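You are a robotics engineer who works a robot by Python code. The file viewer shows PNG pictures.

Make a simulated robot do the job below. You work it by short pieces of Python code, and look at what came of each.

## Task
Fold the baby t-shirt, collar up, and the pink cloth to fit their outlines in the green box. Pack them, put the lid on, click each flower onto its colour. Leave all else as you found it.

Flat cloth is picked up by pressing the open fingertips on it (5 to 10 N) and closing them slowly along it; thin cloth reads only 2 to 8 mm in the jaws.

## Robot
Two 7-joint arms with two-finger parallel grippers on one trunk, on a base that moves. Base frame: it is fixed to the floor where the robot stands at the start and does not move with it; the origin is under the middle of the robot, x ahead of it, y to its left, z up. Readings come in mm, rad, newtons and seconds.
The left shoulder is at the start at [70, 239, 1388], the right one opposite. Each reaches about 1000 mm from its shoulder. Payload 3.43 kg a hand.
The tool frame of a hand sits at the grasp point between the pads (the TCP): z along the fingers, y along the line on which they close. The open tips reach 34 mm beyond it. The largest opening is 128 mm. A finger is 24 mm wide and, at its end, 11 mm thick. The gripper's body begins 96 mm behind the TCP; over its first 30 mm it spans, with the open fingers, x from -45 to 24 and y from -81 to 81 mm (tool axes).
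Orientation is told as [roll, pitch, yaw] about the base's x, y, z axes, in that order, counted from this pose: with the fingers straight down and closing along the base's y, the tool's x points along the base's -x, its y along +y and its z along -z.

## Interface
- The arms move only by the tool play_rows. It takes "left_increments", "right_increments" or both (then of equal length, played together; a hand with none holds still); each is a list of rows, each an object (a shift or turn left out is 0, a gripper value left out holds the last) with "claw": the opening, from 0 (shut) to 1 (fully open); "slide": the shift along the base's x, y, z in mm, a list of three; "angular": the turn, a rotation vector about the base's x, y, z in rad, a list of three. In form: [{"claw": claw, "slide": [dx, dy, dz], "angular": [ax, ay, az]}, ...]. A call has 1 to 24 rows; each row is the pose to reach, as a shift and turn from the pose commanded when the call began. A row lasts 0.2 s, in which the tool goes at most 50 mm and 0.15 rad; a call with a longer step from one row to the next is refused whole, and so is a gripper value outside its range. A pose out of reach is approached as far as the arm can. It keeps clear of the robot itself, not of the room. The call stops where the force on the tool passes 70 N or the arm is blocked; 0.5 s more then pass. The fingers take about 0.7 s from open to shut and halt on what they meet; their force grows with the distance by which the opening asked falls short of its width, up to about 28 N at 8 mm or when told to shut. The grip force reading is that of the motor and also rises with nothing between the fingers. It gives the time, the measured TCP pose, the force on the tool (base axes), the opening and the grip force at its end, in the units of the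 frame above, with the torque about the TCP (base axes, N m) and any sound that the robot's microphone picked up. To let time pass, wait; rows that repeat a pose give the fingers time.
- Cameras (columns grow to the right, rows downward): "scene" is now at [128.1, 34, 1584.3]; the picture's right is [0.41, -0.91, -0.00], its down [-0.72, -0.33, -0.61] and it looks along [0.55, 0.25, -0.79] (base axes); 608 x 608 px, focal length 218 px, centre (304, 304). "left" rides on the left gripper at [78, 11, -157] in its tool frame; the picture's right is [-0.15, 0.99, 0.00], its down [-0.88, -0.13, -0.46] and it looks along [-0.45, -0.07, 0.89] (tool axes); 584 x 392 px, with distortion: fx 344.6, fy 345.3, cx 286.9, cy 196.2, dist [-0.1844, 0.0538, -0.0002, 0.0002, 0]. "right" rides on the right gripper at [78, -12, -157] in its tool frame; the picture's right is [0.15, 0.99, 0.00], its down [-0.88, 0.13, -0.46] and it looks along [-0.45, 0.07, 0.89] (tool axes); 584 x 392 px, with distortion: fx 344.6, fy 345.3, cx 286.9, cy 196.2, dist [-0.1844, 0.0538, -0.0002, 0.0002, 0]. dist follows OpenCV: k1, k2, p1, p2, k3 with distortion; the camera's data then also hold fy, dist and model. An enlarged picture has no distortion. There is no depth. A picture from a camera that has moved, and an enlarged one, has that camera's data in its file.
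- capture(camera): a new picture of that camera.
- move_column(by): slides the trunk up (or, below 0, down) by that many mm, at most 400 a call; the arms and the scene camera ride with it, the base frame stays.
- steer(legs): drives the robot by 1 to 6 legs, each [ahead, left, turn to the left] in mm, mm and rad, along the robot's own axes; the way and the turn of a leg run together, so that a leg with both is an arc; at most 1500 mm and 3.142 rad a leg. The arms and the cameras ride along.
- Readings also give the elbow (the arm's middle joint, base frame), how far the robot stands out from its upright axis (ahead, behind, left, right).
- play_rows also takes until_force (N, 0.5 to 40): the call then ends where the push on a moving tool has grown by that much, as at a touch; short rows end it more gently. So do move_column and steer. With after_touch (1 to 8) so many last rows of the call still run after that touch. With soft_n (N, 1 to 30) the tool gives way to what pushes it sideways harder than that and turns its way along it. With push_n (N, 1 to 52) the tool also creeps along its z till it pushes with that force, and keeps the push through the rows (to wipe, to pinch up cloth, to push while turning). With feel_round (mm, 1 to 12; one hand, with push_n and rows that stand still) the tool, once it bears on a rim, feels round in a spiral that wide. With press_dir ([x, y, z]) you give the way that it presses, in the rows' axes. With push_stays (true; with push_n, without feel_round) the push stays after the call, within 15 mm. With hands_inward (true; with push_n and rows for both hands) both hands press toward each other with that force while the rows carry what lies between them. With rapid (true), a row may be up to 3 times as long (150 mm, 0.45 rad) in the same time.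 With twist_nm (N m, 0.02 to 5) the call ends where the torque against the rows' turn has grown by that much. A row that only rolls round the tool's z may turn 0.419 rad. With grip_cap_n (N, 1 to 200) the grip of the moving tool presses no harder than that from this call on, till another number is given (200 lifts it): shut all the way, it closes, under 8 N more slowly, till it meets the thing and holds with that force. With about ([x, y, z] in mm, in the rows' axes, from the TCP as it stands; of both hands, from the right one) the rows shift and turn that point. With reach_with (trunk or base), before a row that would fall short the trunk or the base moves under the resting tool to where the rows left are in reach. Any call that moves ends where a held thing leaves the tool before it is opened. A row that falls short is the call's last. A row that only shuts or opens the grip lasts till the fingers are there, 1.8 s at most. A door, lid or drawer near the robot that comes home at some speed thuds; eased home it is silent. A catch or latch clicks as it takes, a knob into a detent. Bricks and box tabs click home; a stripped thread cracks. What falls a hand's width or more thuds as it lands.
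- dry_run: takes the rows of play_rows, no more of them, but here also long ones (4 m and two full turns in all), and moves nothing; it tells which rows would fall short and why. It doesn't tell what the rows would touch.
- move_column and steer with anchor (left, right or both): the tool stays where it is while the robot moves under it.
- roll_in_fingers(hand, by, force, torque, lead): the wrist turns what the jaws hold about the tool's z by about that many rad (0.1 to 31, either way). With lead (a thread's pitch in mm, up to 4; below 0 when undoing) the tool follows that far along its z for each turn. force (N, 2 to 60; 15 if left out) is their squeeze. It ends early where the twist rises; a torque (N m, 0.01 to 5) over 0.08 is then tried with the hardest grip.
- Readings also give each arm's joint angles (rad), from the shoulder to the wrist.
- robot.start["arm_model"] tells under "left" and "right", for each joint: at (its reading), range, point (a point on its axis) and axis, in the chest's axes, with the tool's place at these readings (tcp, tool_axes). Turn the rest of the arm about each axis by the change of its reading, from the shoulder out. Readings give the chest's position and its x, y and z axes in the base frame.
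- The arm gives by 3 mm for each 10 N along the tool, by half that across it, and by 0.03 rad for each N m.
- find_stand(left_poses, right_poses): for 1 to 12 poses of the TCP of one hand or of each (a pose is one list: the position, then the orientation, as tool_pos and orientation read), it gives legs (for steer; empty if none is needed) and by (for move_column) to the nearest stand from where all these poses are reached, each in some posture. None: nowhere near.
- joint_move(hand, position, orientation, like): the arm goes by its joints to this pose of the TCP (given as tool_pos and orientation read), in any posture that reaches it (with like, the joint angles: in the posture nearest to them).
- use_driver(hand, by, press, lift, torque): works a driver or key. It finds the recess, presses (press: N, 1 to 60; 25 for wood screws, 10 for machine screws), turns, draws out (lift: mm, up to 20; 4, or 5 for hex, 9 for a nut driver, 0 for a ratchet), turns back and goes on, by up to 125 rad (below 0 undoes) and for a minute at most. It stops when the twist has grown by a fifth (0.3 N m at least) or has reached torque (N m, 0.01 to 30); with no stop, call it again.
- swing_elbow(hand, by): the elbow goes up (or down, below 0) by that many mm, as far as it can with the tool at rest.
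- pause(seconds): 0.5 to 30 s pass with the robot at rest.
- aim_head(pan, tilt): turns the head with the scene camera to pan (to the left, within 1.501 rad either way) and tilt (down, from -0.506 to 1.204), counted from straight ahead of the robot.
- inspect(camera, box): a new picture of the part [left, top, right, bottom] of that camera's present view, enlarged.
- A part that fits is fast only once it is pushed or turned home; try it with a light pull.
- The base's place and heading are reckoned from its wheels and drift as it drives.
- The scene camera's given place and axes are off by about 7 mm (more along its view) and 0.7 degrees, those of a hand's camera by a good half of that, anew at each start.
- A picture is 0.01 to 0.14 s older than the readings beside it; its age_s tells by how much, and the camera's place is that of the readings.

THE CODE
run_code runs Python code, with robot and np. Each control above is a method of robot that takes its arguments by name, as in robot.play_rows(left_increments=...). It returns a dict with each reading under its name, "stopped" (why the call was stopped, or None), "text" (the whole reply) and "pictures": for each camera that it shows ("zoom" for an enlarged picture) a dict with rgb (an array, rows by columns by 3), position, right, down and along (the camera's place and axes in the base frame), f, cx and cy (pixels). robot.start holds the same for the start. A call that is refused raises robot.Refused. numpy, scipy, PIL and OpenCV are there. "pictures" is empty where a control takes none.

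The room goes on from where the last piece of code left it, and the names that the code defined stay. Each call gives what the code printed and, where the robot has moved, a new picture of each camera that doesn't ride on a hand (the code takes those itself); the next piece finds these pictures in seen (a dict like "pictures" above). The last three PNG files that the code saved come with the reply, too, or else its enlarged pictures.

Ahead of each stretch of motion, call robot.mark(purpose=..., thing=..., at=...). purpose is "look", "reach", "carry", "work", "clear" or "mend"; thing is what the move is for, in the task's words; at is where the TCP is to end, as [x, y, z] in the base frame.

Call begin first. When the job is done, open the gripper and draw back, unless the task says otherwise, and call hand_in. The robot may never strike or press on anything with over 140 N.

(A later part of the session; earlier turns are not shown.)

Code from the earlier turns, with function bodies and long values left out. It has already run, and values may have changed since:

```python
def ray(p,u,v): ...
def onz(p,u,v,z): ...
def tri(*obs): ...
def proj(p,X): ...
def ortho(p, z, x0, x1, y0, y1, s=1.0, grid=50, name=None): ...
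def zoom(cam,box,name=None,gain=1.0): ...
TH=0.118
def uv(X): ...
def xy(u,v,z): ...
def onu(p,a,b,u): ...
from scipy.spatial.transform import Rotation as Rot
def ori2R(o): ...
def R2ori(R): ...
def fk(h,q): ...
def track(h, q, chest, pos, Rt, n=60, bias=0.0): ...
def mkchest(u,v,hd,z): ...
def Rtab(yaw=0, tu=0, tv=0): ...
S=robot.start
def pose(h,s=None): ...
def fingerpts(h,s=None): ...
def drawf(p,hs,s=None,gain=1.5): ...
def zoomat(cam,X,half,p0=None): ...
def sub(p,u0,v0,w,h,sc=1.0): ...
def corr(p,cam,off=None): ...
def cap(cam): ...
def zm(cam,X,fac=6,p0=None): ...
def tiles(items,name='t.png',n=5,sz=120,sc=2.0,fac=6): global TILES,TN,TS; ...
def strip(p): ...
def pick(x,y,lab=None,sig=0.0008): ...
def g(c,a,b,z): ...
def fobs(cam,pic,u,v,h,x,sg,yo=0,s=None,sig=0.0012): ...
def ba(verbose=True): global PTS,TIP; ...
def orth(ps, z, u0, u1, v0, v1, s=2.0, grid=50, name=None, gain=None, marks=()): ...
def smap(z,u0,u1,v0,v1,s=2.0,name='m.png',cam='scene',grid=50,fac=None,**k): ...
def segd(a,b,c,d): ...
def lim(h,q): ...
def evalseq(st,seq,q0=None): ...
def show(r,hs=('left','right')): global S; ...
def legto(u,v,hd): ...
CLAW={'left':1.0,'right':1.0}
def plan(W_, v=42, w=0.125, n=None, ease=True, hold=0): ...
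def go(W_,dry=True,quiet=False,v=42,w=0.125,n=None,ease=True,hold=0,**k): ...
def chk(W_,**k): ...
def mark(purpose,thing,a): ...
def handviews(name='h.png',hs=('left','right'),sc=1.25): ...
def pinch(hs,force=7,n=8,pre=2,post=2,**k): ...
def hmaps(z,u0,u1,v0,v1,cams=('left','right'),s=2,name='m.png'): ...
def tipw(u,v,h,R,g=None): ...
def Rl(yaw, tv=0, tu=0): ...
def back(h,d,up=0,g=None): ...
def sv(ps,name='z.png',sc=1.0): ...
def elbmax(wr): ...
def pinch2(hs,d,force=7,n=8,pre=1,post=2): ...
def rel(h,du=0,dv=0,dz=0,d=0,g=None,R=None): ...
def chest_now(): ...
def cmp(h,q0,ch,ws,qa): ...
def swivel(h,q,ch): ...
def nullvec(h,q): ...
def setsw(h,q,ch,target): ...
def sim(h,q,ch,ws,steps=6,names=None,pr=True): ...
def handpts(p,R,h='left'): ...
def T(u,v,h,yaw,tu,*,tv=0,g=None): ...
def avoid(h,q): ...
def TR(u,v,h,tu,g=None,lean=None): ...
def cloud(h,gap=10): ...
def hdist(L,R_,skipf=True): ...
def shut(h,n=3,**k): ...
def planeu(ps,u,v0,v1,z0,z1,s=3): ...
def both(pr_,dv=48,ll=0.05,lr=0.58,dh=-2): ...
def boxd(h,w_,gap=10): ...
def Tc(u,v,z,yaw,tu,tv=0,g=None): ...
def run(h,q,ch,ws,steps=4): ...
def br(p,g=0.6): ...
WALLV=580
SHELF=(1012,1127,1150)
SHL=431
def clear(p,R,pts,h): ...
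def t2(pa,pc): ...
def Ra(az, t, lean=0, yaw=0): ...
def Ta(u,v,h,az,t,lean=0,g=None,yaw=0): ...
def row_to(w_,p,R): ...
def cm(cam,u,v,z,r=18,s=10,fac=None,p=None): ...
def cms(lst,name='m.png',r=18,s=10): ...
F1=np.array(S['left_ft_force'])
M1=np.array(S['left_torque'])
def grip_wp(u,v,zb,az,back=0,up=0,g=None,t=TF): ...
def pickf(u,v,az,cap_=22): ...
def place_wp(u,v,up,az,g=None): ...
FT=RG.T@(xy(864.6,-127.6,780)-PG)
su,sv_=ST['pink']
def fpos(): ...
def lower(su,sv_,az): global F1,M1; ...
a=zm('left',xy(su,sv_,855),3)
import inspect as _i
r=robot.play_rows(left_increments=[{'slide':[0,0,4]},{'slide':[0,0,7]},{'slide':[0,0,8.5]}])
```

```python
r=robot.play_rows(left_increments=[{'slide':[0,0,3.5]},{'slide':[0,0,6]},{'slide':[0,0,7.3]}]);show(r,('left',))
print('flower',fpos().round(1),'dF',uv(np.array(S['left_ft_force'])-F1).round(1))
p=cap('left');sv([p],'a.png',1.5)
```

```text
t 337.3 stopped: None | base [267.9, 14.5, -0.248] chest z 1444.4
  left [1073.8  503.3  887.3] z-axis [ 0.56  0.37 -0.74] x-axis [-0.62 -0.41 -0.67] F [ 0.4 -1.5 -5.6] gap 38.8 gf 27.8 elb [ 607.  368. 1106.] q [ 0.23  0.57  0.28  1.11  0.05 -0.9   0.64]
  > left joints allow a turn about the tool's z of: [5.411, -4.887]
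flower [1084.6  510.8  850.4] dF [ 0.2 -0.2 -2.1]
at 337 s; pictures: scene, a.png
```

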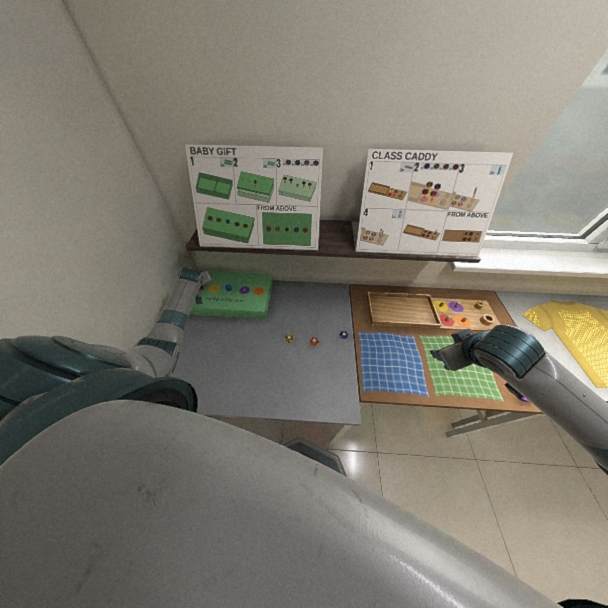

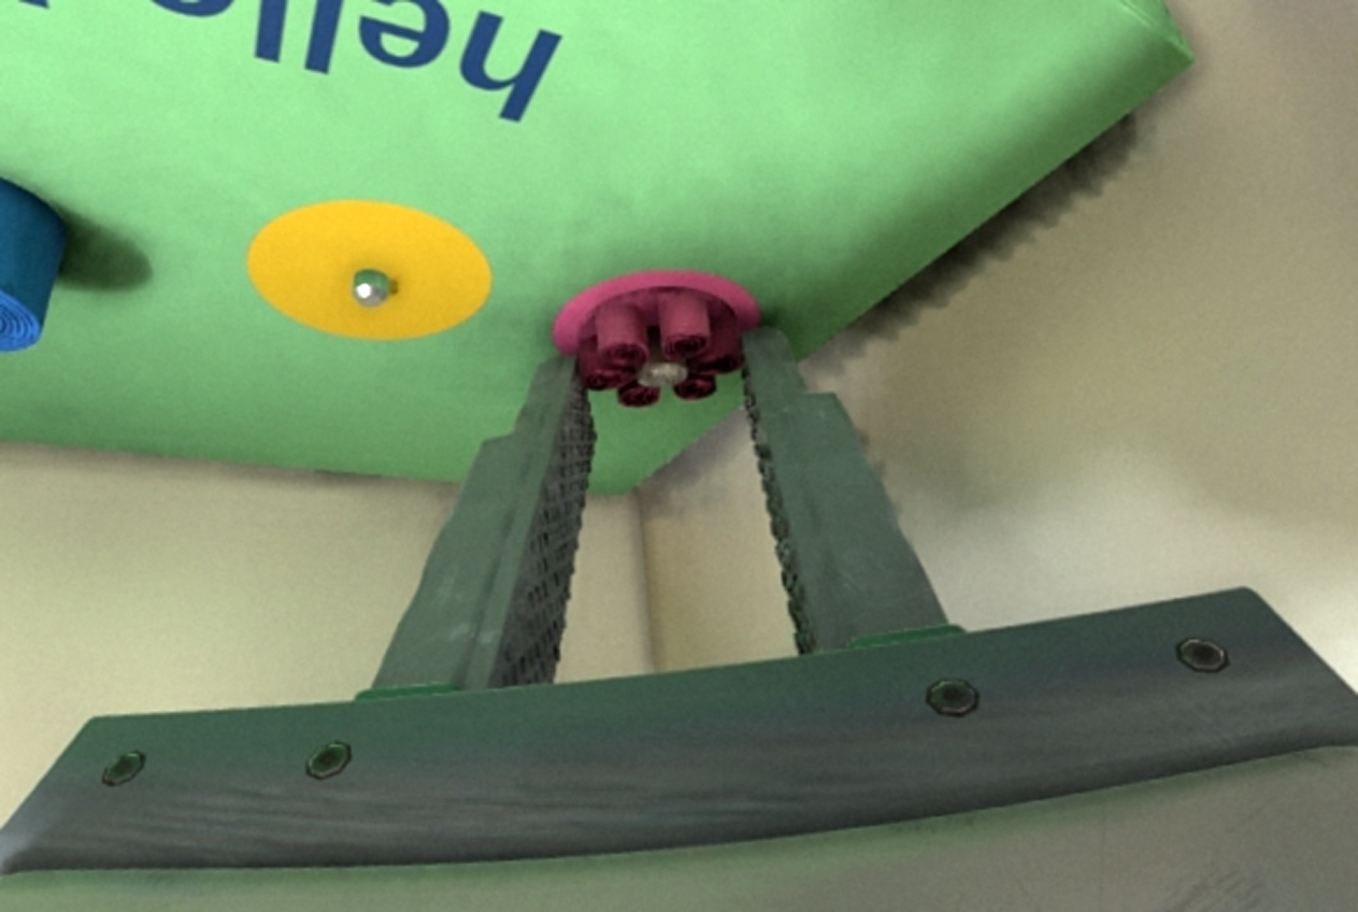

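```python
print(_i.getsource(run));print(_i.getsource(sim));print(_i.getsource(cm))
u_,v_,az=867.5,55,-.28
WF=[rel('left',dz=12,d=25,g=56),Ta(1030,450,125,.4,.74,0,58),T(960,260,122,0,.74,g=58),Ta(880,130,85,-.2,.74,0,58),grip_wp(u_,v_,780,az,back=26,up=33,g=58)]
for w_ in WF: print(np.round(w_[0],1))
print(run('left',S['left_joint angles'],chest_now(),WF)[1])
```

```text
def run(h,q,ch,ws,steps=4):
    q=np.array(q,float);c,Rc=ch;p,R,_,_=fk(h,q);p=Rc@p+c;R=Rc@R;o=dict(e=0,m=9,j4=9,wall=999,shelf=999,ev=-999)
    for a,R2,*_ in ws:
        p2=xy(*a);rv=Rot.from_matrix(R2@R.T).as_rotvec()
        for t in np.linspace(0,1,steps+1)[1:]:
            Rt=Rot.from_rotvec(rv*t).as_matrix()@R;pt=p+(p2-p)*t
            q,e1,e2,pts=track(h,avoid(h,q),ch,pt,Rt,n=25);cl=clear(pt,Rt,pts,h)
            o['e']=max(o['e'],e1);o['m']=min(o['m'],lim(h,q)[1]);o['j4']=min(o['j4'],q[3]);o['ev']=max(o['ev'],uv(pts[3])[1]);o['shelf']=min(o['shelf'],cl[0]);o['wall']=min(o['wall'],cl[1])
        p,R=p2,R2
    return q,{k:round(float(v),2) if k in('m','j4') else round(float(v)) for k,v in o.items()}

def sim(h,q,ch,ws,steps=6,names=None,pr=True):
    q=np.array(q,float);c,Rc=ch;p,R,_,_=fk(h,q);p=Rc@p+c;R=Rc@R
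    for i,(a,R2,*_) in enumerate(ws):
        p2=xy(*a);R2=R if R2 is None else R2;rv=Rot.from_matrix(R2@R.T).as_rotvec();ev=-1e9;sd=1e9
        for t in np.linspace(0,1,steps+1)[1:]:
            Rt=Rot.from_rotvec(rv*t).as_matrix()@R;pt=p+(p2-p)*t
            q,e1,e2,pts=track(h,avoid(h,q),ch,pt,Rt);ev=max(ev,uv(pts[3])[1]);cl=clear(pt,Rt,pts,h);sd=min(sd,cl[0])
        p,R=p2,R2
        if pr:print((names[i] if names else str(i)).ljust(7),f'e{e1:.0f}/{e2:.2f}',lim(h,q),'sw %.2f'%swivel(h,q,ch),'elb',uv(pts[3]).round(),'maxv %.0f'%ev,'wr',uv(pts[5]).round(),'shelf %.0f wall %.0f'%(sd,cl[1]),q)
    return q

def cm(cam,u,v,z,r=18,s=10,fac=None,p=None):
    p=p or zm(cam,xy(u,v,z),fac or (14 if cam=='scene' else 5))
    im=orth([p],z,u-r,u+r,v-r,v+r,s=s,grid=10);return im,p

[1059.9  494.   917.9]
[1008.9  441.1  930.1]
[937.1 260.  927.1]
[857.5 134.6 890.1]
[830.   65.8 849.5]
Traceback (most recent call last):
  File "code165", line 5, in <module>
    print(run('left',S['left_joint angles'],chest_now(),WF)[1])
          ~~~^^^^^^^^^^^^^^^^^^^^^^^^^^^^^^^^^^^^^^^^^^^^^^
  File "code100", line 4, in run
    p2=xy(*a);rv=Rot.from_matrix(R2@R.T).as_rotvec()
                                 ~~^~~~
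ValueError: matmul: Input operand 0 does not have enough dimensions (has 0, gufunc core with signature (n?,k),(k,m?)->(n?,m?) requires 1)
at 337 s; pictures: none, as the robot has not moved
```

```python
R0=pose('left')[1]
WF[0]=rel('left',dz=10,d=25,g=56,R=R0)
print(run('left',S['left_joint angles'],chest_now(),WF)[1])
sim('left',S['left_joint angles'],chest_now(),WF)
```

```text
{'e': 0, 'm': 0.52, 'j4': 1.14, 'wall': 32, 'shelf': 33, 'ev': 397}
0       e0/0.00 (2, 0.95) sw 0.55 elb [ 594.  364. 1097.] maxv 367 wr [ 931.  394. 1078.] shelf 33 wall 48 [ 0.2   0.55  0.29  1.23  0.02 -0.99  0.67]
1       e0/0.00 (6, 0.95) sw 0.68 elb [ 525.  397. 1087.] maxv 397 wr [ 862.  379. 1104.] shelf 41 wall 77 [-0.02  0.56  0.3   1.56  0.16 -1.06  0.58]
2       e0/0.00 (4, 0.61) sw 0.71 elb [ 465.  383. 1067.] maxv 395 wr [ 778.  260. 1101.] shelf 77 wall 132 [-0.16  0.48  0.12  1.9   0.19 -1.08  0.47]
3       e0/0.00 (4, 0.52) sw 0.55 elb [ 412.  340. 1044.] maxv 377 wr [ 702.  166. 1064.] shelf 157 wall 175 [-0.23  0.35 -0.07  2.    0.03 -1.04  0.43]
4       e0/0.00 (4, 0.6) sw 0.37 elb [ 397.  299. 1031.] maxv 333 wr [ 677.  110. 1024.] shelf 224 wall 216 [-0.22  0.25 -0.18  1.91 -0.08 -0.95  0.41]
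at 337 s; pictures: none, as the robot has not moved
```

```python
mark('clear','pink flower',WF[0][0])
r=robot.play_rows(left_increments=[{'slide':[0,0,-2.2]},{'slide':[0,0,-2.2],'claw':56/128}]);CLAW['left']=56/128;show(r,('left',))
print('dF',uv(np.array(S['left_ft_force'])-F1).round(1))
assert S['left_finger_gap']>48
go({'left':[WF[0]]},v=18,ease=False)
pA=cap('left')
mark('reach','yellow flower',WF[-1][0])
go({'left':WF[1:]})
cms([[('left',u_,v_,780),('left',u_,v_,792.3)]],r=28,s=8)
sv([pA],'a.png',1.2)
```

```text
t 337.9 stopped: None | base [267.9, 14.5, -0.248] chest z 1444.5
  left [1073.9  502.8  886.4] z-axis [ 0.49  0.85 -0.21] x-axis [ 0.3  -0.38 -0.87] F [ 1.2 -1.  -3.4] gap 56.0 gf 0.0 elb [ 606.  367. 1105.] q [ 0.23  0.57  0.28  1.11  0.04 -0.89  0.65]
  > left joints allow a turn about the tool's z of: [5.411, -4.887]
dF [0.9 0.2 0.1]
9 rows
t 340.6 stopped: None | base [267.7, 14.8, -0.247] chest z 1444.9
  left [1059.3  489.5  900.6] z-axis [ 0.56  0.39 -0.73] x-axis [-0.6  -0.43 -0.68] F [-0.   0.7 -0.7] gap 56.0 gf 0.0 elb [ 778.  349. 1283.] q [ 0.94  0.73 -0.17  0.12  0.59 -1.2  -0.5 ]
  > left joints allow a turn about the tool's z of: [2.443, -3.491]
  > the left forearm leant on something, up to 17 N
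14 rows
t 342.0 stopped: stopped in row 3 (left hand): the arm was blocked (forearm on something outside); the commanded pose is now the measured one | base [267.7, 14.4, -0.248] chest z 1444.1
  left [1038.9  472.8  916.6] z-axis [ 0.58  0.34 -0.73] x-axis [-0.63 -0.37 -0.68] F [ 0.   0.9 -0.1] gap 59.1 gf 0.0 elb [ 704.  395. 1204.] q [ 0.57  0.77  0.01  0.77  0.62 -1.5  -0.34]
  > left joints allow a turn about the tool's z of: [2.793, -3.665]
  > the left forearm leant on something, up to 50 N
  > hardest press of base, trunk or arm so far: 37 N
  > stops so far: 1
  > stopped in row 3 (left hand): the arm was blocked (forearm on something outside); the commanded pose is now the measured one
at 342 s; hardest press of base, trunk or arm so far: 37 N; pictures: scene, m.png, a.png
```

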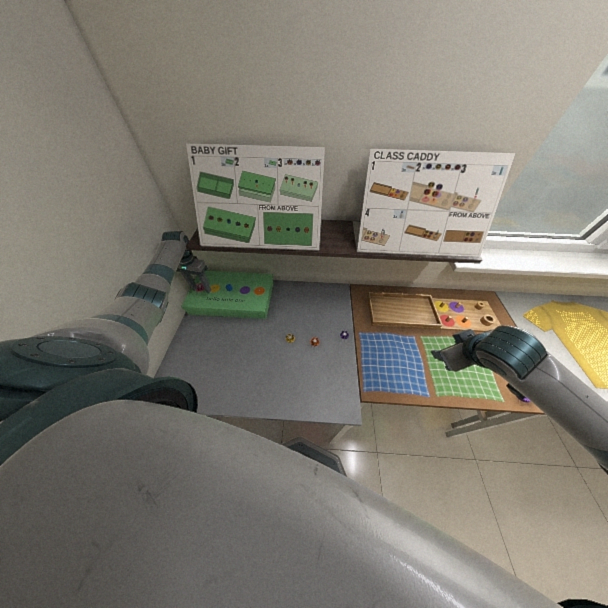

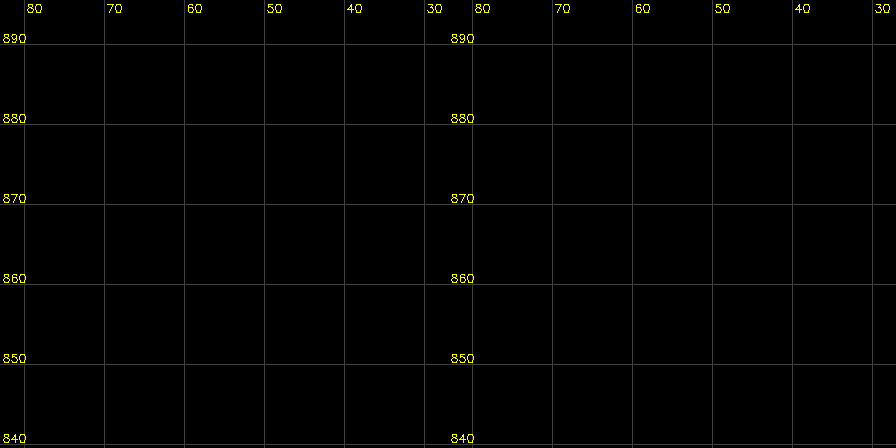

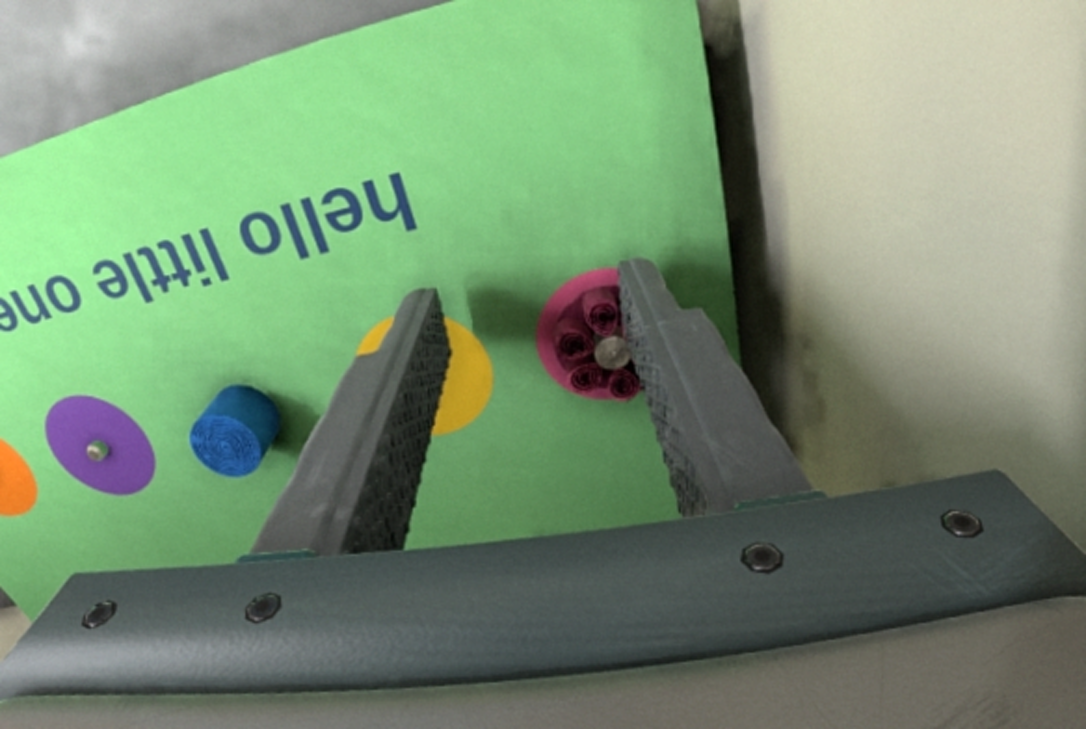

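```python
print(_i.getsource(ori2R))
R0=np.diag([-1.,1,-1])
show(dict(text='',stopped=None),('left',))
q=np.array(S['left_joint angles']);c,Rc=chest_now();p_,R_,_,pts_=fk('left',q)
print('fk',uv(Rc@p_+c).round(1), (Rot.from_euler('z',-TH).as_matrix()@Rc@R_).round(2))
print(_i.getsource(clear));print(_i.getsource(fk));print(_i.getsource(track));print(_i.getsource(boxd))
print(S['text'])
ps=cap('scene');pl=cap('left')
z1=corr(robot.inspect(camera='scene',box=[130,130,340,340])['pictures']['zoom'],'scene')
sv([z1],'a.png',1.6);sv([pl],'b.png',1.2)
```

```text
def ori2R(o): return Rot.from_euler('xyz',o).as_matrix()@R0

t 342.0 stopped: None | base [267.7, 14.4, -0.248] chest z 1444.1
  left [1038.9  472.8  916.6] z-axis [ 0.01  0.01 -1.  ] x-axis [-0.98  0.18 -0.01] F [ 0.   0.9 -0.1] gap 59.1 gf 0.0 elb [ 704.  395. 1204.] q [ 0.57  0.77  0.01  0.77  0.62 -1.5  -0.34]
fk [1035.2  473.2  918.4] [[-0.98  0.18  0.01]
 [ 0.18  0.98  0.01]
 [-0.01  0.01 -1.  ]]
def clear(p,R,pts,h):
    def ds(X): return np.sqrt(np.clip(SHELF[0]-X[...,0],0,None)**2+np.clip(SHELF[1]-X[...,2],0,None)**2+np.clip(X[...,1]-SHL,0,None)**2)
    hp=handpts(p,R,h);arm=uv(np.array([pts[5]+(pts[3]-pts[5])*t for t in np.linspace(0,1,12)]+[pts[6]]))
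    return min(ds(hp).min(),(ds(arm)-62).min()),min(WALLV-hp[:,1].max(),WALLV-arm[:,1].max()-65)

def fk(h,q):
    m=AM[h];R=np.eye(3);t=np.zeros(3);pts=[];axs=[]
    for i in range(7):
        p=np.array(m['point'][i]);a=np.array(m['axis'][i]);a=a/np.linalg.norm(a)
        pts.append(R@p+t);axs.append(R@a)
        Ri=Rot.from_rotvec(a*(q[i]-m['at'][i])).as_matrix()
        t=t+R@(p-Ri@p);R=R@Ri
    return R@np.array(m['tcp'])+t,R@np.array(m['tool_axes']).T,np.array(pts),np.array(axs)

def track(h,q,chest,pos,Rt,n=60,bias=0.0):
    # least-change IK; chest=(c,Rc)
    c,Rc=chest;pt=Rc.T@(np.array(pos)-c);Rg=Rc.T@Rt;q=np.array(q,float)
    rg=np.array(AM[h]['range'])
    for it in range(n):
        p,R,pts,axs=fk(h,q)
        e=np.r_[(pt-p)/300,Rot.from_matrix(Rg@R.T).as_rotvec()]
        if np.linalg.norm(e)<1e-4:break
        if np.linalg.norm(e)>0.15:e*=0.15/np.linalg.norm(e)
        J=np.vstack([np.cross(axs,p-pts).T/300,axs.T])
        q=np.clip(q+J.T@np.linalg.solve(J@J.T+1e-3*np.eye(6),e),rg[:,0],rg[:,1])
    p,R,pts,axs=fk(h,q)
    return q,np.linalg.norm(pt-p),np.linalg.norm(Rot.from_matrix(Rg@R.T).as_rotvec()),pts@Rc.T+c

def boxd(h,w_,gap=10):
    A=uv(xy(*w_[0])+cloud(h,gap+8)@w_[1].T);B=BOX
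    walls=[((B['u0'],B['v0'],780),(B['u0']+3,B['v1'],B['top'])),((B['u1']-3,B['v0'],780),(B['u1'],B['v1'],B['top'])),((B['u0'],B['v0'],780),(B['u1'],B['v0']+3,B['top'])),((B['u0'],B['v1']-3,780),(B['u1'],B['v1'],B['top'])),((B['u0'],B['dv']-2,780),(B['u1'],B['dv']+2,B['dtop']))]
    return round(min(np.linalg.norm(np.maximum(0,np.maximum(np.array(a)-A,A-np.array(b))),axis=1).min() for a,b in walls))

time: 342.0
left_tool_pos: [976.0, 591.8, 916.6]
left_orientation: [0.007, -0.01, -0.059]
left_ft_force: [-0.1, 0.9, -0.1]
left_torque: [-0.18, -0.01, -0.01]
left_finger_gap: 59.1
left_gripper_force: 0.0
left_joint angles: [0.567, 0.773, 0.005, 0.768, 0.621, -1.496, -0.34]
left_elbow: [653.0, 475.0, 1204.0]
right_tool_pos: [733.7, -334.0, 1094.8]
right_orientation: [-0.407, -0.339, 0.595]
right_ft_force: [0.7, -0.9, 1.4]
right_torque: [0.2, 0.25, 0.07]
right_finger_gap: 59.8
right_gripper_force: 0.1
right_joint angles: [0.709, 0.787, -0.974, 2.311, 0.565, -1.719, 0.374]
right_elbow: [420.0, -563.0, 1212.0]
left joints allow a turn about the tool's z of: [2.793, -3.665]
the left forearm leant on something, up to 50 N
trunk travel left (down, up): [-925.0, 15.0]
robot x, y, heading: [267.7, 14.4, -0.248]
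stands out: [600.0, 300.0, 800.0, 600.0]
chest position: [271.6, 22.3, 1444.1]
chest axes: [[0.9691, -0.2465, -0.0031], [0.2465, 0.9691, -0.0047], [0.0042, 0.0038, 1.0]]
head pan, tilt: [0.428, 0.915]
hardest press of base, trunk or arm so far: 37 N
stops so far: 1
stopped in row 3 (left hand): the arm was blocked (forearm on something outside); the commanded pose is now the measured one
at 342 s; hardest press of base, trunk or arm so far: 37 N; pictures: a.png, b.png
```

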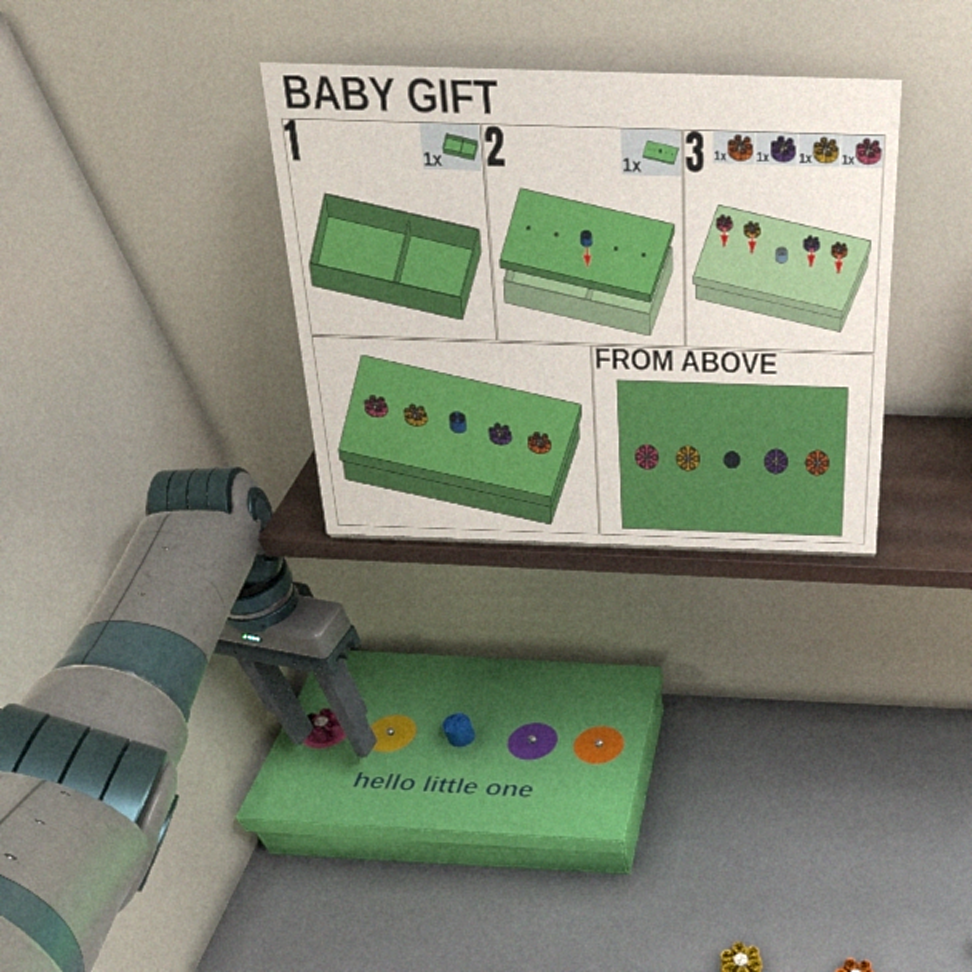

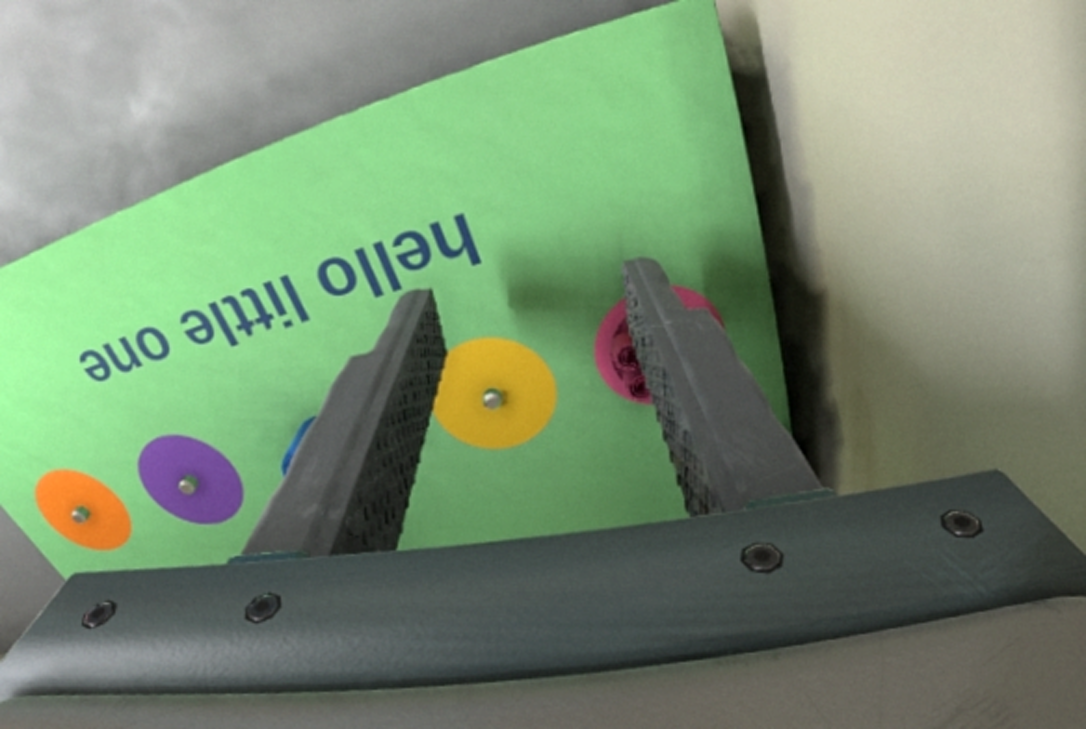

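```python
Rnow=pose('left')[1]
WR=[rel('left',du=-8,dv=12,dz=2,R=Rnow,g=58),Ta(1012,484,112,-.12,.3,0,58),Ta(1000,450,122,0,.62,0,58),T(960,270,122,0,.74,g=58),Ta(880,130,85,-.2,.74,0,58),grip_wp(867.5,55,780,-.28,back=26,up=33,g=58)]
sim('left',S['left_joint angles'],chest_now(),WR);print(SHELF,SHL,WALLV)
rows=plan({'left':WR[:3]},v=28,w=.1);print(len(rows['left_increments']));print(robot.dry_run(**rows)['text'])
for x in rows['left_increments']:print(x)
```

```text
0       e0/0.00 (6, 0.52) sw 0.70 elb [ 703.  404. 1203.] maxv 404 wr [1028.  484. 1155.] shelf -24 wall 12 [ 0.56  0.79  0.01  0.76  0.63 -1.49 -0.36]
1       e0/0.00 (6, 0.66) sw 0.77 elb [ 598.  449. 1151.] maxv 449 wr [ 933.  494. 1150.] shelf -8 wall 6 [ 0.14  0.78  0.28  1.23  0.74 -1.35 -0.2 ]
2       e0/0.00 (6, 0.9) sw 0.71 elb [ 507.  429. 1097.] maxv 449 wr [ 843.  450. 1122.] shelf 37 wall 49 [-0.1   0.61  0.45  1.56  0.6  -1.1  -0.01]
3       e0/0.00 (4, 0.61) sw 0.44 elb [ 450.  322. 1036.] maxv 414 wr [ 778.  270. 1101.] shelf 94 wall 193 [-0.12  0.3   0.3   1.9   0.19 -1.13  0.2 ]
4       e0/0.00 (4, 0.51) sw 0.27 elb [ 383.  272. 1023.] maxv 314 wr [ 702.  166. 1064.] shelf 157 wall 243 [-0.23  0.15  0.1   2.    0.06 -1.05  0.15]
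5       e0/0.00 (2, 0.46) sw 0.10 elb [ 363.  236. 1020.] maxv 266 wr [ 677.  110. 1024.] shelf 224 wall 279 [-0.24  0.06 -0.    1.92 -0.04 -0.94  0.13]
(1012, 1127, 1150) 431 580
8
every row is in reach
{'slide': [-10.2, 10.97, 2.17], 'angular': [-0.0, -0.0003, 0.0], 'claw': 0.453125}
{'slide': [-21.77, 10.56, 4.49], 'angular': [-0.0044, -0.0589, 0.01], 'claw': 0.453125}
{'slide': [-30.92, 9.51, 6.28], 'angular': [-0.0119, -0.177, 0.0315], 'claw': 0.453125}
{'slide': [-38.2, 7.96, 7.92], 'angular': [-0.0158, -0.2916, 0.056], 'claw': 0.453125}
{'slide': [-44.45, 2.79, 9.54], 'angular': [-0.0133, -0.3842, 0.0822], 'claw': 0.453125}
{'slide': [-49.86, -7.71, 11.06], 'angular': [-0.0065, -0.4757, 0.1137], 'claw': 0.453125}
{'slide': [-54.04, -21.75, 12.44], 'angular': [0.0044, -0.566, 0.1498], 'claw': 0.453125}
{'slide': [-55.55, -29.53, 13.07], 'angular': [0.0112, -0.6107, 0.1693], 'claw': 0.453125}
at 342 s; hardest press of base, trunk or arm so far: 37 N; pictures: scene
```

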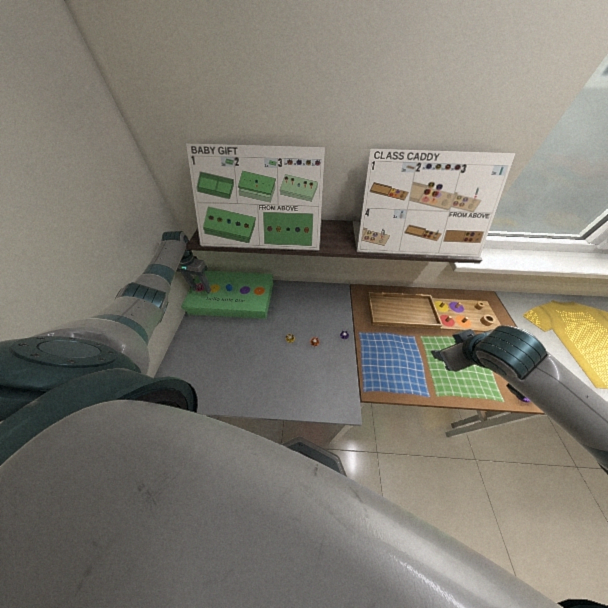

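```python
P=cms([[('left',1084.6,440.6,847.5),('left',1084.2,290.3,847.5),('left',1084,220.2,847.5)],[('scene',1081,440.6,847.5),('scene',1081,290.3,847.5),('scene',1081,220.2,847.5)]],r=32,s=6)
hp=handpts(*pose('left'),'left');print(hp[:,1].max(), hp[hp[:,1].argmax()])
```

```text
556.2504510685707 [1028.45  556.25 1012.92]
at 342 s; hardest press of base, trunk or arm so far: 37 N; pictures: m.png
```

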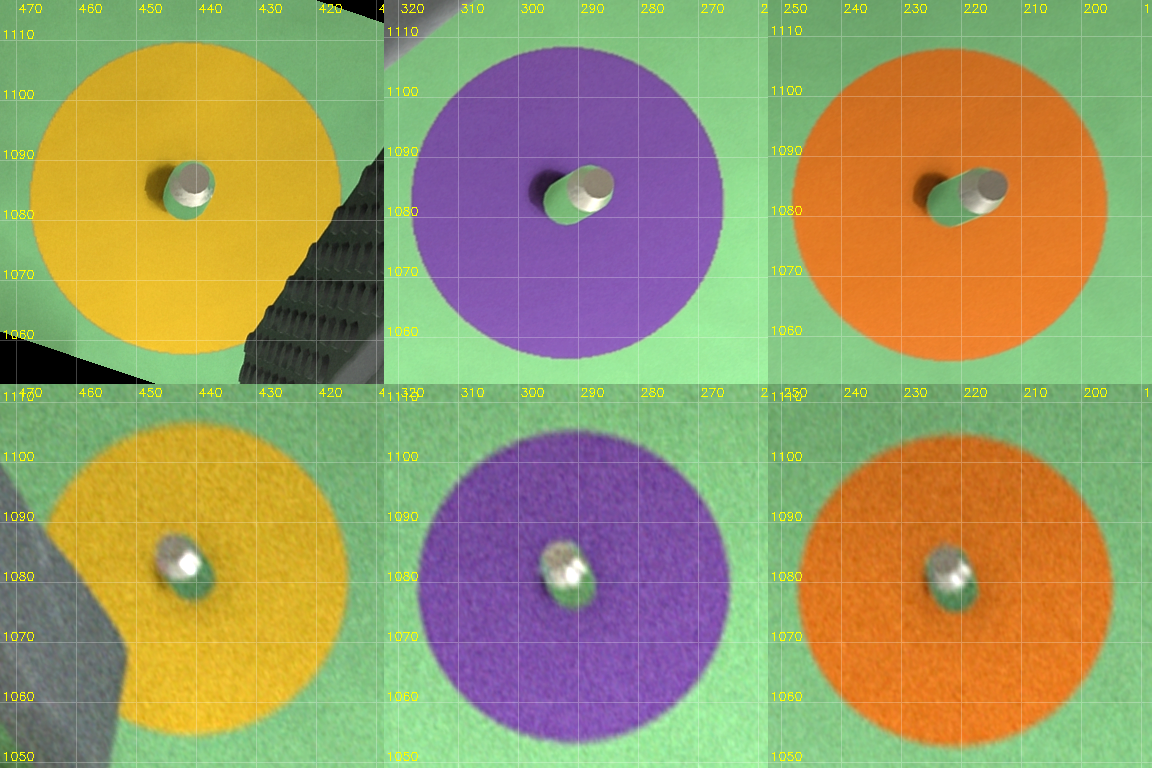

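```python
WR=[rel('left',du=-8,dv=8,dz=2,R=Rnow,g=58),Ta(1012,478,112,-.12,.3,0,58),Ta(1000,450,122,0,.62,0,58),T(960,270,122,0,.74,g=58),Ta(880,130,85,-.2,.74,0,58),grip_wp(867.5,55,780,-.28,back=26,up=33,g=58)]
mark('mend','hand clear of the shelf',WR[2][0])
go({'left':WR[:3]},v=22,w=.085)
sim('left',S['left_joint angles'],chest_now(),WR[3:])
```

```text
10 rows
t 344.5 stopped: None | base [267.9, 14.5, -0.248] chest z 1444.3
  left [980.4 446.8 932.9] z-axis [ 0.58  0.   -0.81] x-axis [-0.81  0.   -0.58] F [ 0.8 -0.5 -2.8] gap 59.1 gf 0.0 elb [ 503.  424. 1099.] q [-0.1   0.6   0.46  1.57  0.6  -1.11 -0.02]
  > left joints allow a turn about the tool's z of: [4.189, -5.236]
  > the left forearm leant on something, up to 17 N
  > hardest press of base, trunk or arm so far: 37 N
  > stops so far: 1
0       e0/0.00 (4, 0.62) sw 0.44 elb [ 449.  317. 1037.] maxv 410 wr [ 778.  270. 1101.] shelf 96 wall 198 [-0.12  0.3   0.31  1.89  0.2  -1.12  0.19]
1       e0/0.00 (4, 0.52) sw 0.28 elb [ 381.  267. 1025.] maxv 309 wr [ 702.  166. 1064.] shelf 157 wall 248 [-0.22  0.14  0.11  2.    0.07 -1.05  0.14]
2       e0/0.00 (2, 0.46) sw 0.11 elb [ 362.  232. 1021.] maxv 262 wr [ 677.  110. 1024.] shelf 224 wall 283 [-0.24  0.06  0.01  1.91 -0.02 -0.94  0.12]
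at 344 s; hardest press of base, trunk or arm so far: 37 N; pictures: scene
```

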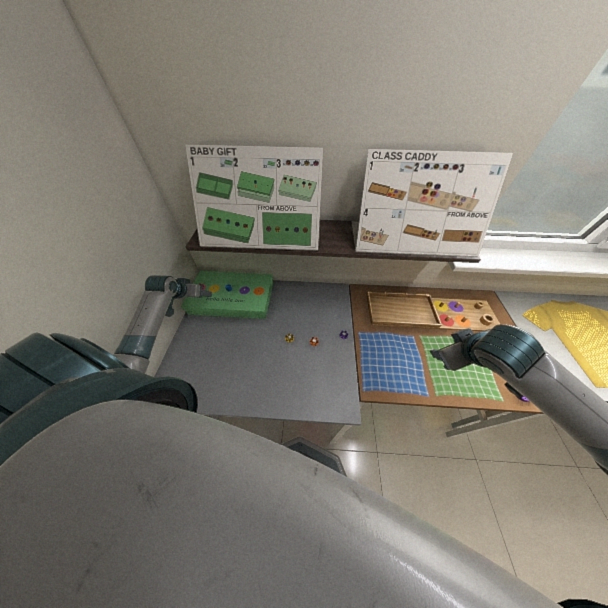

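```python
assert np.allclose(R0,np.diag([-1,1,-1]))
mark('reach','yellow flower',WR[-1][0])
go({'left':WR[3:]})
cms([[('left',867.5,55,780),('left',867.5,55,792.3)]],r=28,s=8)
```

```text
12 rows
t 348.1 stopped: None | base [267.9, 14.5, -0.248] chest z 1444.4
  left [829.8  66.6 848.9] z-axis [ 0.65 -0.19 -0.74] x-axis [-0.71  0.2  -0.68] F [ 0.5 -0.5 -3.2] gap 59.1 gf 0.0 elb [ 358.  231. 1022.] q [-0.25  0.05  0.02  1.92 -0.02 -0.93  0.11]
  > left joints allow a turn about the tool's z of: [5.411, -0.524]
  > hardest press of base, trunk or arm so far: 37 N
  > stops so far: 1
at 348 s; hardest press of base, trunk or arm so far: 37 N; pictures: scene, m.png
```

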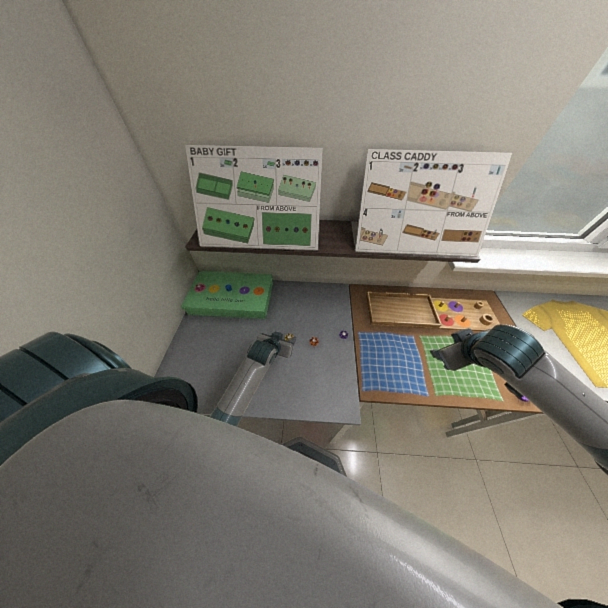

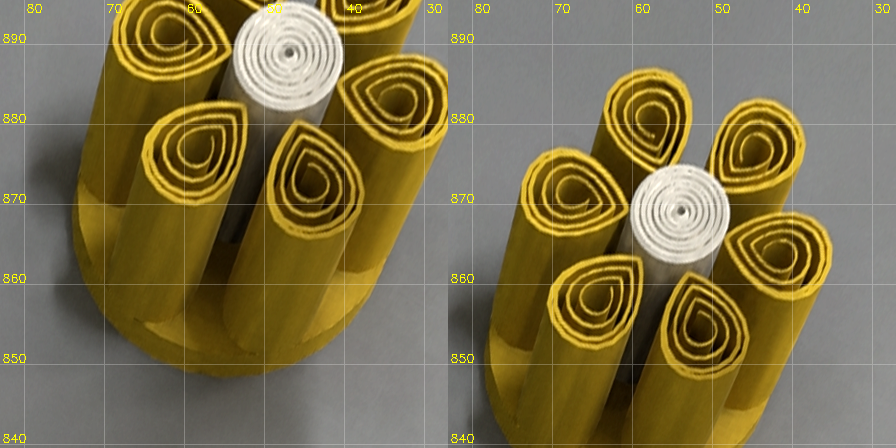

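```python
fu,fv,az=868.7,54.0,-.29
mark('reach','yellow flower',grip_wp(fu,fv,780,az)[0])
PG,RG=pickf(fu,fv,az,200)
AZ0=az;FT=RG.T@(xy(fu,fv,780)-PG);print('FT',FT.round(1))
su,sv_=1084.3,441
for azp in (0,.2,.35):
    WF=[place_wp(fu-2,fv+6,-40,az),place_wp(890,150,20,-.15),place_wp(960,300,44,azp*.5),place_wp(1060,425,40,azp),place_wp(su,sv_,20,azp)]
    print(azp,run('left',S['left_joint angles'],chest_now(),WF)[1])
sv([cap('left')],'a.png',1.2)
```

```text
6 rows
t 349.5 stopped: None | base [267.9, 14.5, -0.248] chest z 1444.4
  left [855.8  58.4 816.7] z-axis [ 0.65 -0.19 -0.74] x-axis [-0.71  0.21 -0.67] F [-0.1 -0.7 -3.5] gap 52.8 gf 0.1 elb [ 386.  225. 1018.] q [-0.18  0.06  0.01  1.77 -0.01 -0.85  0.1 ]
  > left joints allow a turn about the tool's z of: [5.411, -0.698]
  > hardest press of base, trunk or arm so far: 37 N
  > stops so far: 1
corner [869.3  54.4 783.5]
t 350.2 stopped: None | base [267.9, 14.5, -0.248] chest z 1444.5
  left [856.1  57.5 816.6] z-axis [ 0.65 -0.19 -0.74] x-axis [-0.71  0.22 -0.67] F [-0.  -1.  -3.7] gap 38.8 gf 27.8 elb [ 387.  224. 1018.] q [-0.18  0.06  0.01  1.77 -0.01 -0.85  0.1 ]
  > left joints allow a turn about the tool's z of: [5.411, -0.698]
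  > hardest press of base, trunk or arm so far: 37 N
  > stops so far: 1
FT [15.   0.1 35.9]
0 {'e': 0, 'm': 0.47, 'j4': 1.2, 'wall': 58, 'shelf': 47, 'ev': 395}
0.2 {'e': 0, 'm': 0.47, 'j4': 1.25, 'wall': 69, 'shelf': 45, 'ev': 352}
0.35 {'e': 0, 'm': 0.47, 'j4': 1.27, 'wall': 79, 'shelf': 40, 'ev': 322}
at 350 s; hardest press of base, trunk or arm so far: 37 N; pictures: scene, a.png
```

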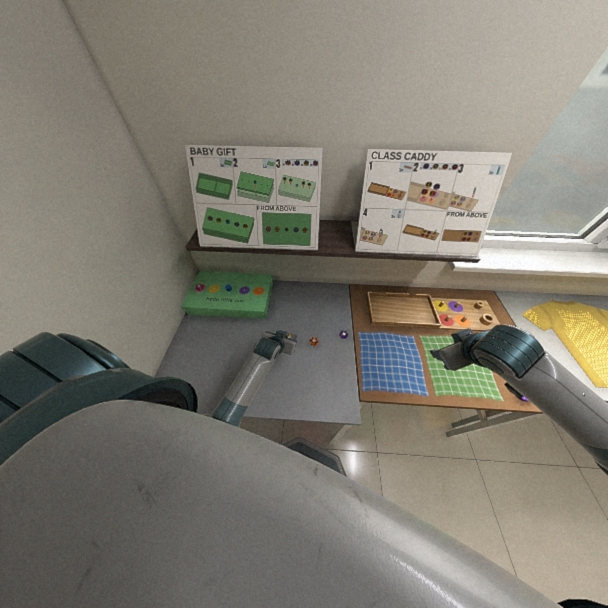

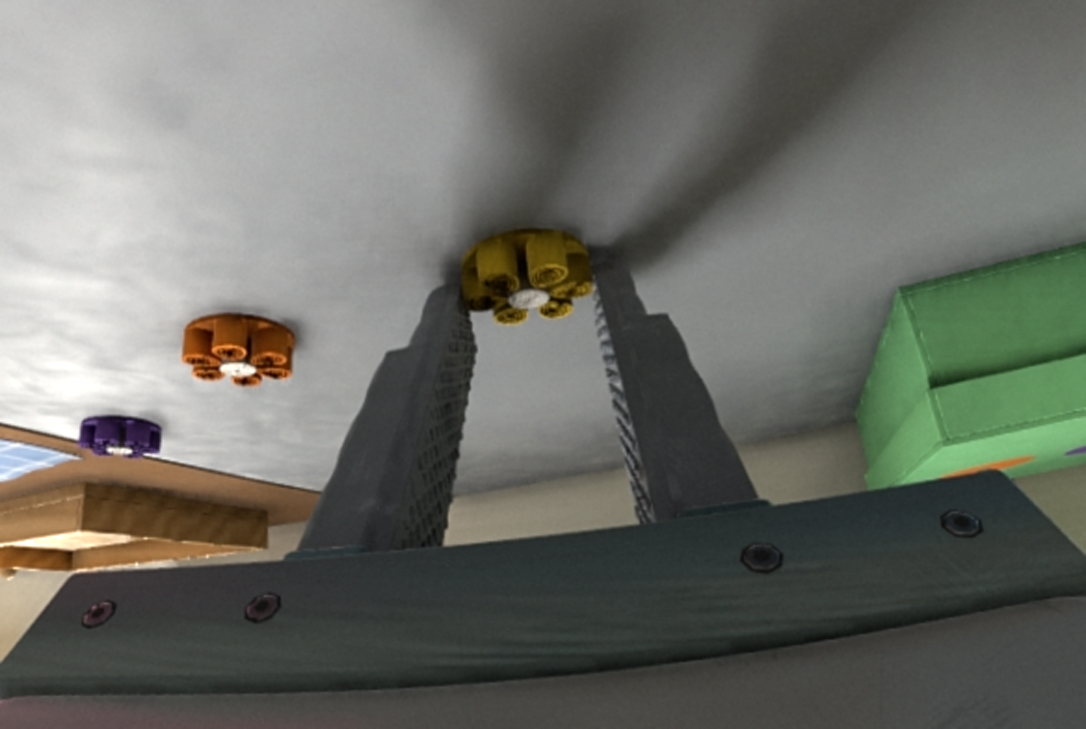

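```python
azp=.15
WF=[place_wp(fu-1,fv+4,-45,az),place_wp(890,150,20,-.15),place_wp(960,300,44,azp*.5),place_wp(1060,425,40,azp),place_wp(su,sv_,20,azp)]
mark('carry','yellow flower',place_wp(su,sv_,1,azp)[0])
go({'left':WF},hold=1)
print('flower',fpos().round(1))
fp=fpos()
cms([[('left',su,sv_,847.5),('left',fp[0],fp[1],fp[2]),('left',fp[0],fp[1],fp[2]+12.3)]],r=28,s=7)
```

```text
14 rows
t 353.4 stopped: None | base [267.9, 14.5, -0.248] chest z 1444.4
  left [1071.3  441.   903.2] z-axis [ 0.67  0.1  -0.74] x-axis [-0.73 -0.11 -0.68] F [-0.  -0.9 -3. ] gap 38.8 gf 28.0 elb [ 576.  368. 1091.] q [ 0.14  0.53  0.38  1.27  0.4  -0.88  0.04]
  > left joints allow a turn about the tool's z of: [5.585, -5.061]
  > hardest press of base, trunk or arm so far: 37 N
  > stops so far: 1
flower [1084.3  442.9  866.7]
at 353 s; hardest press of base, trunk or arm so far: 37 N; pictures: scene, m.png
```

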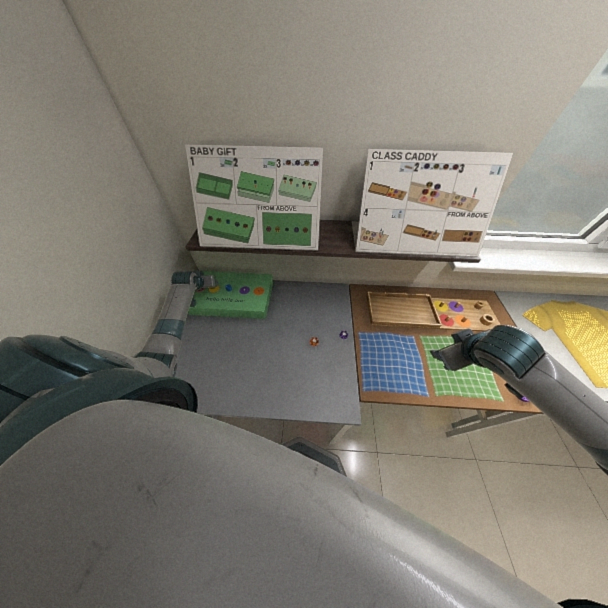

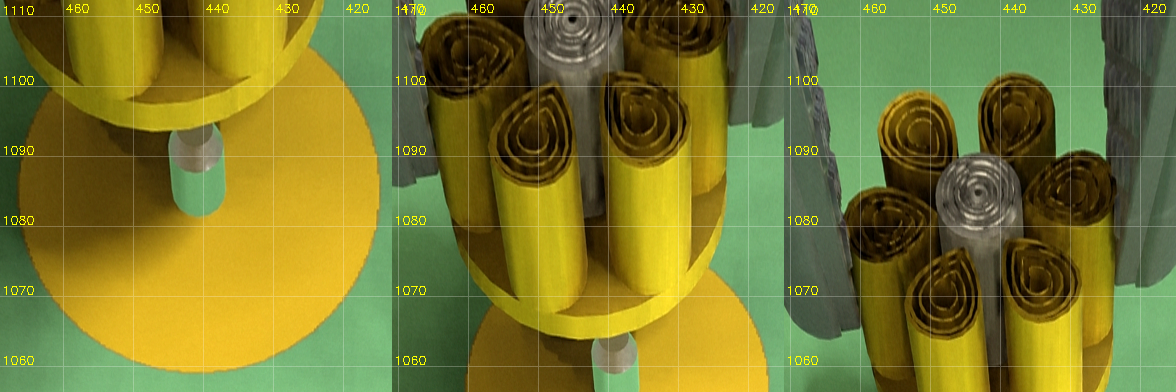

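```python
su,sv_=1085.0,440.4
mark('carry','yellow flower',place_wp(su,sv_,2.5,azp)[0])
lower(su,sv_,azp)
```

```text
8 rows
t 355.5 stopped: stopped in row 8 (left hand): the force on the tool changed by as much as was asked; the commanded pose now lies on the row's line, as far along as the tool got | base [267.9, 14.5, -0.248] chest z 1444.4
  left [1073.5  437.4  890.8] z-axis [ 0.66  0.1  -0.74] x-axis [-0.74 -0.11 -0.67] F [ 1.7 -1.2 -2. ] gap 38.8 gf 28.3 elb [ 581.  363. 1090.] q [ 0.16  0.53  0.37  1.23  0.38 -0.86  0.04]
  > left joints allow a turn about the tool's z of: [5.585, -5.061]
  > hardest press of base, trunk or arm so far: 37 N
  > stops so far: 1
  > stopped in row 8 (left hand): the force on the tool changed by as much as was asked; the commanded pose now lies on the row's line, as far along as the tool got
flower [1086.1  439.6  854.1] dF [ 1.7 -0.3  1. ]
at 355 s; hardest press of base, trunk or arm so far: 37 N; pictures: scene
```

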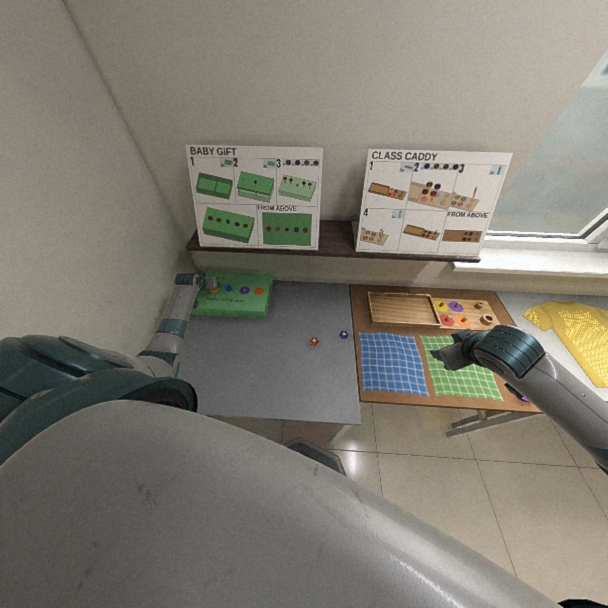

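```python
fp=fpos()
cms([[('left',su,sv_,847.7),('left',fp[0],fp[1],fp[2]),('left',fp[0],fp[1],fp[2]+12.3)]],r=28,s=8)
print(uv(np.array(S['left_torque'])-M1).round(3))
```

```text
[0.06 0.12 0.06]
at 355 s; hardest press of base, trunk or arm so far: 37 N; pictures: m.png
```

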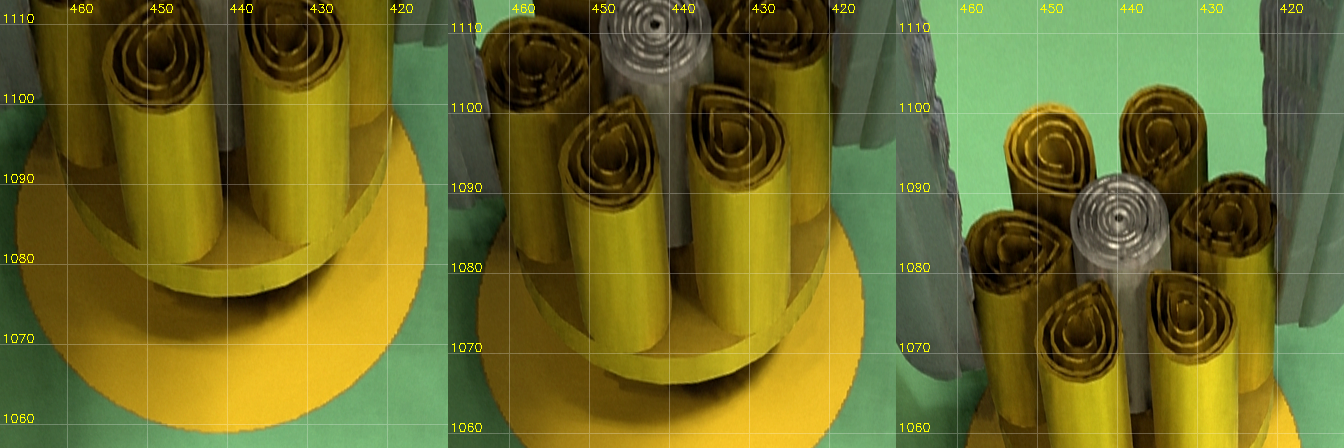

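```python
mark('work','yellow flower',place_wp(su,sv_,1.2,azp)[0])
rw=[{'slide':xy(-1.3,.9,z).round(2).tolist()} for z in (0.5,-1,-3,-5,-7,-8.5)]
r=robot.play_rows(left_increments=rw,until_force=4);show(r,('left',))
print('flower',fpos().round(1),'dF',uv(np.array(S['left_ft_force'])-F1).round(1))
```

```text
t 357.3 stopped: stopped in row 6 (left hand): the force on the tool changed by as much as was asked; the commanded pose now lies on the row's line, as far along as the tool got | base [267.9, 14.5, -0.248] chest z 1444.4
  left [1071.5  438.8  886.3] z-axis [ 0.66  0.1  -0.74] x-axis [-0.74 -0.11 -0.67] F [ 0.8 -1.1 -1.3] gap 38.8 gf 28.0 elb [ 580.  363. 1089.] q [ 0.16  0.53  0.37  1.22  0.39 -0.85  0.04]
  > left joints allow a turn about the tool's z of: [5.585, -5.061]
  > hardest press of base, trunk or arm so far: 37 N
  > stops so far: 1
  > stopped in row 6 (left hand): the force on the tool changed by as much as was asked; the commanded pose now lies on the row's line, as far along as the tool got
flower [1084.2  441.   849.6] dF [ 0.8 -0.2  1.7]
at 357 s; hardest press of base, trunk or arm so far: 37 N; pictures: scene
```

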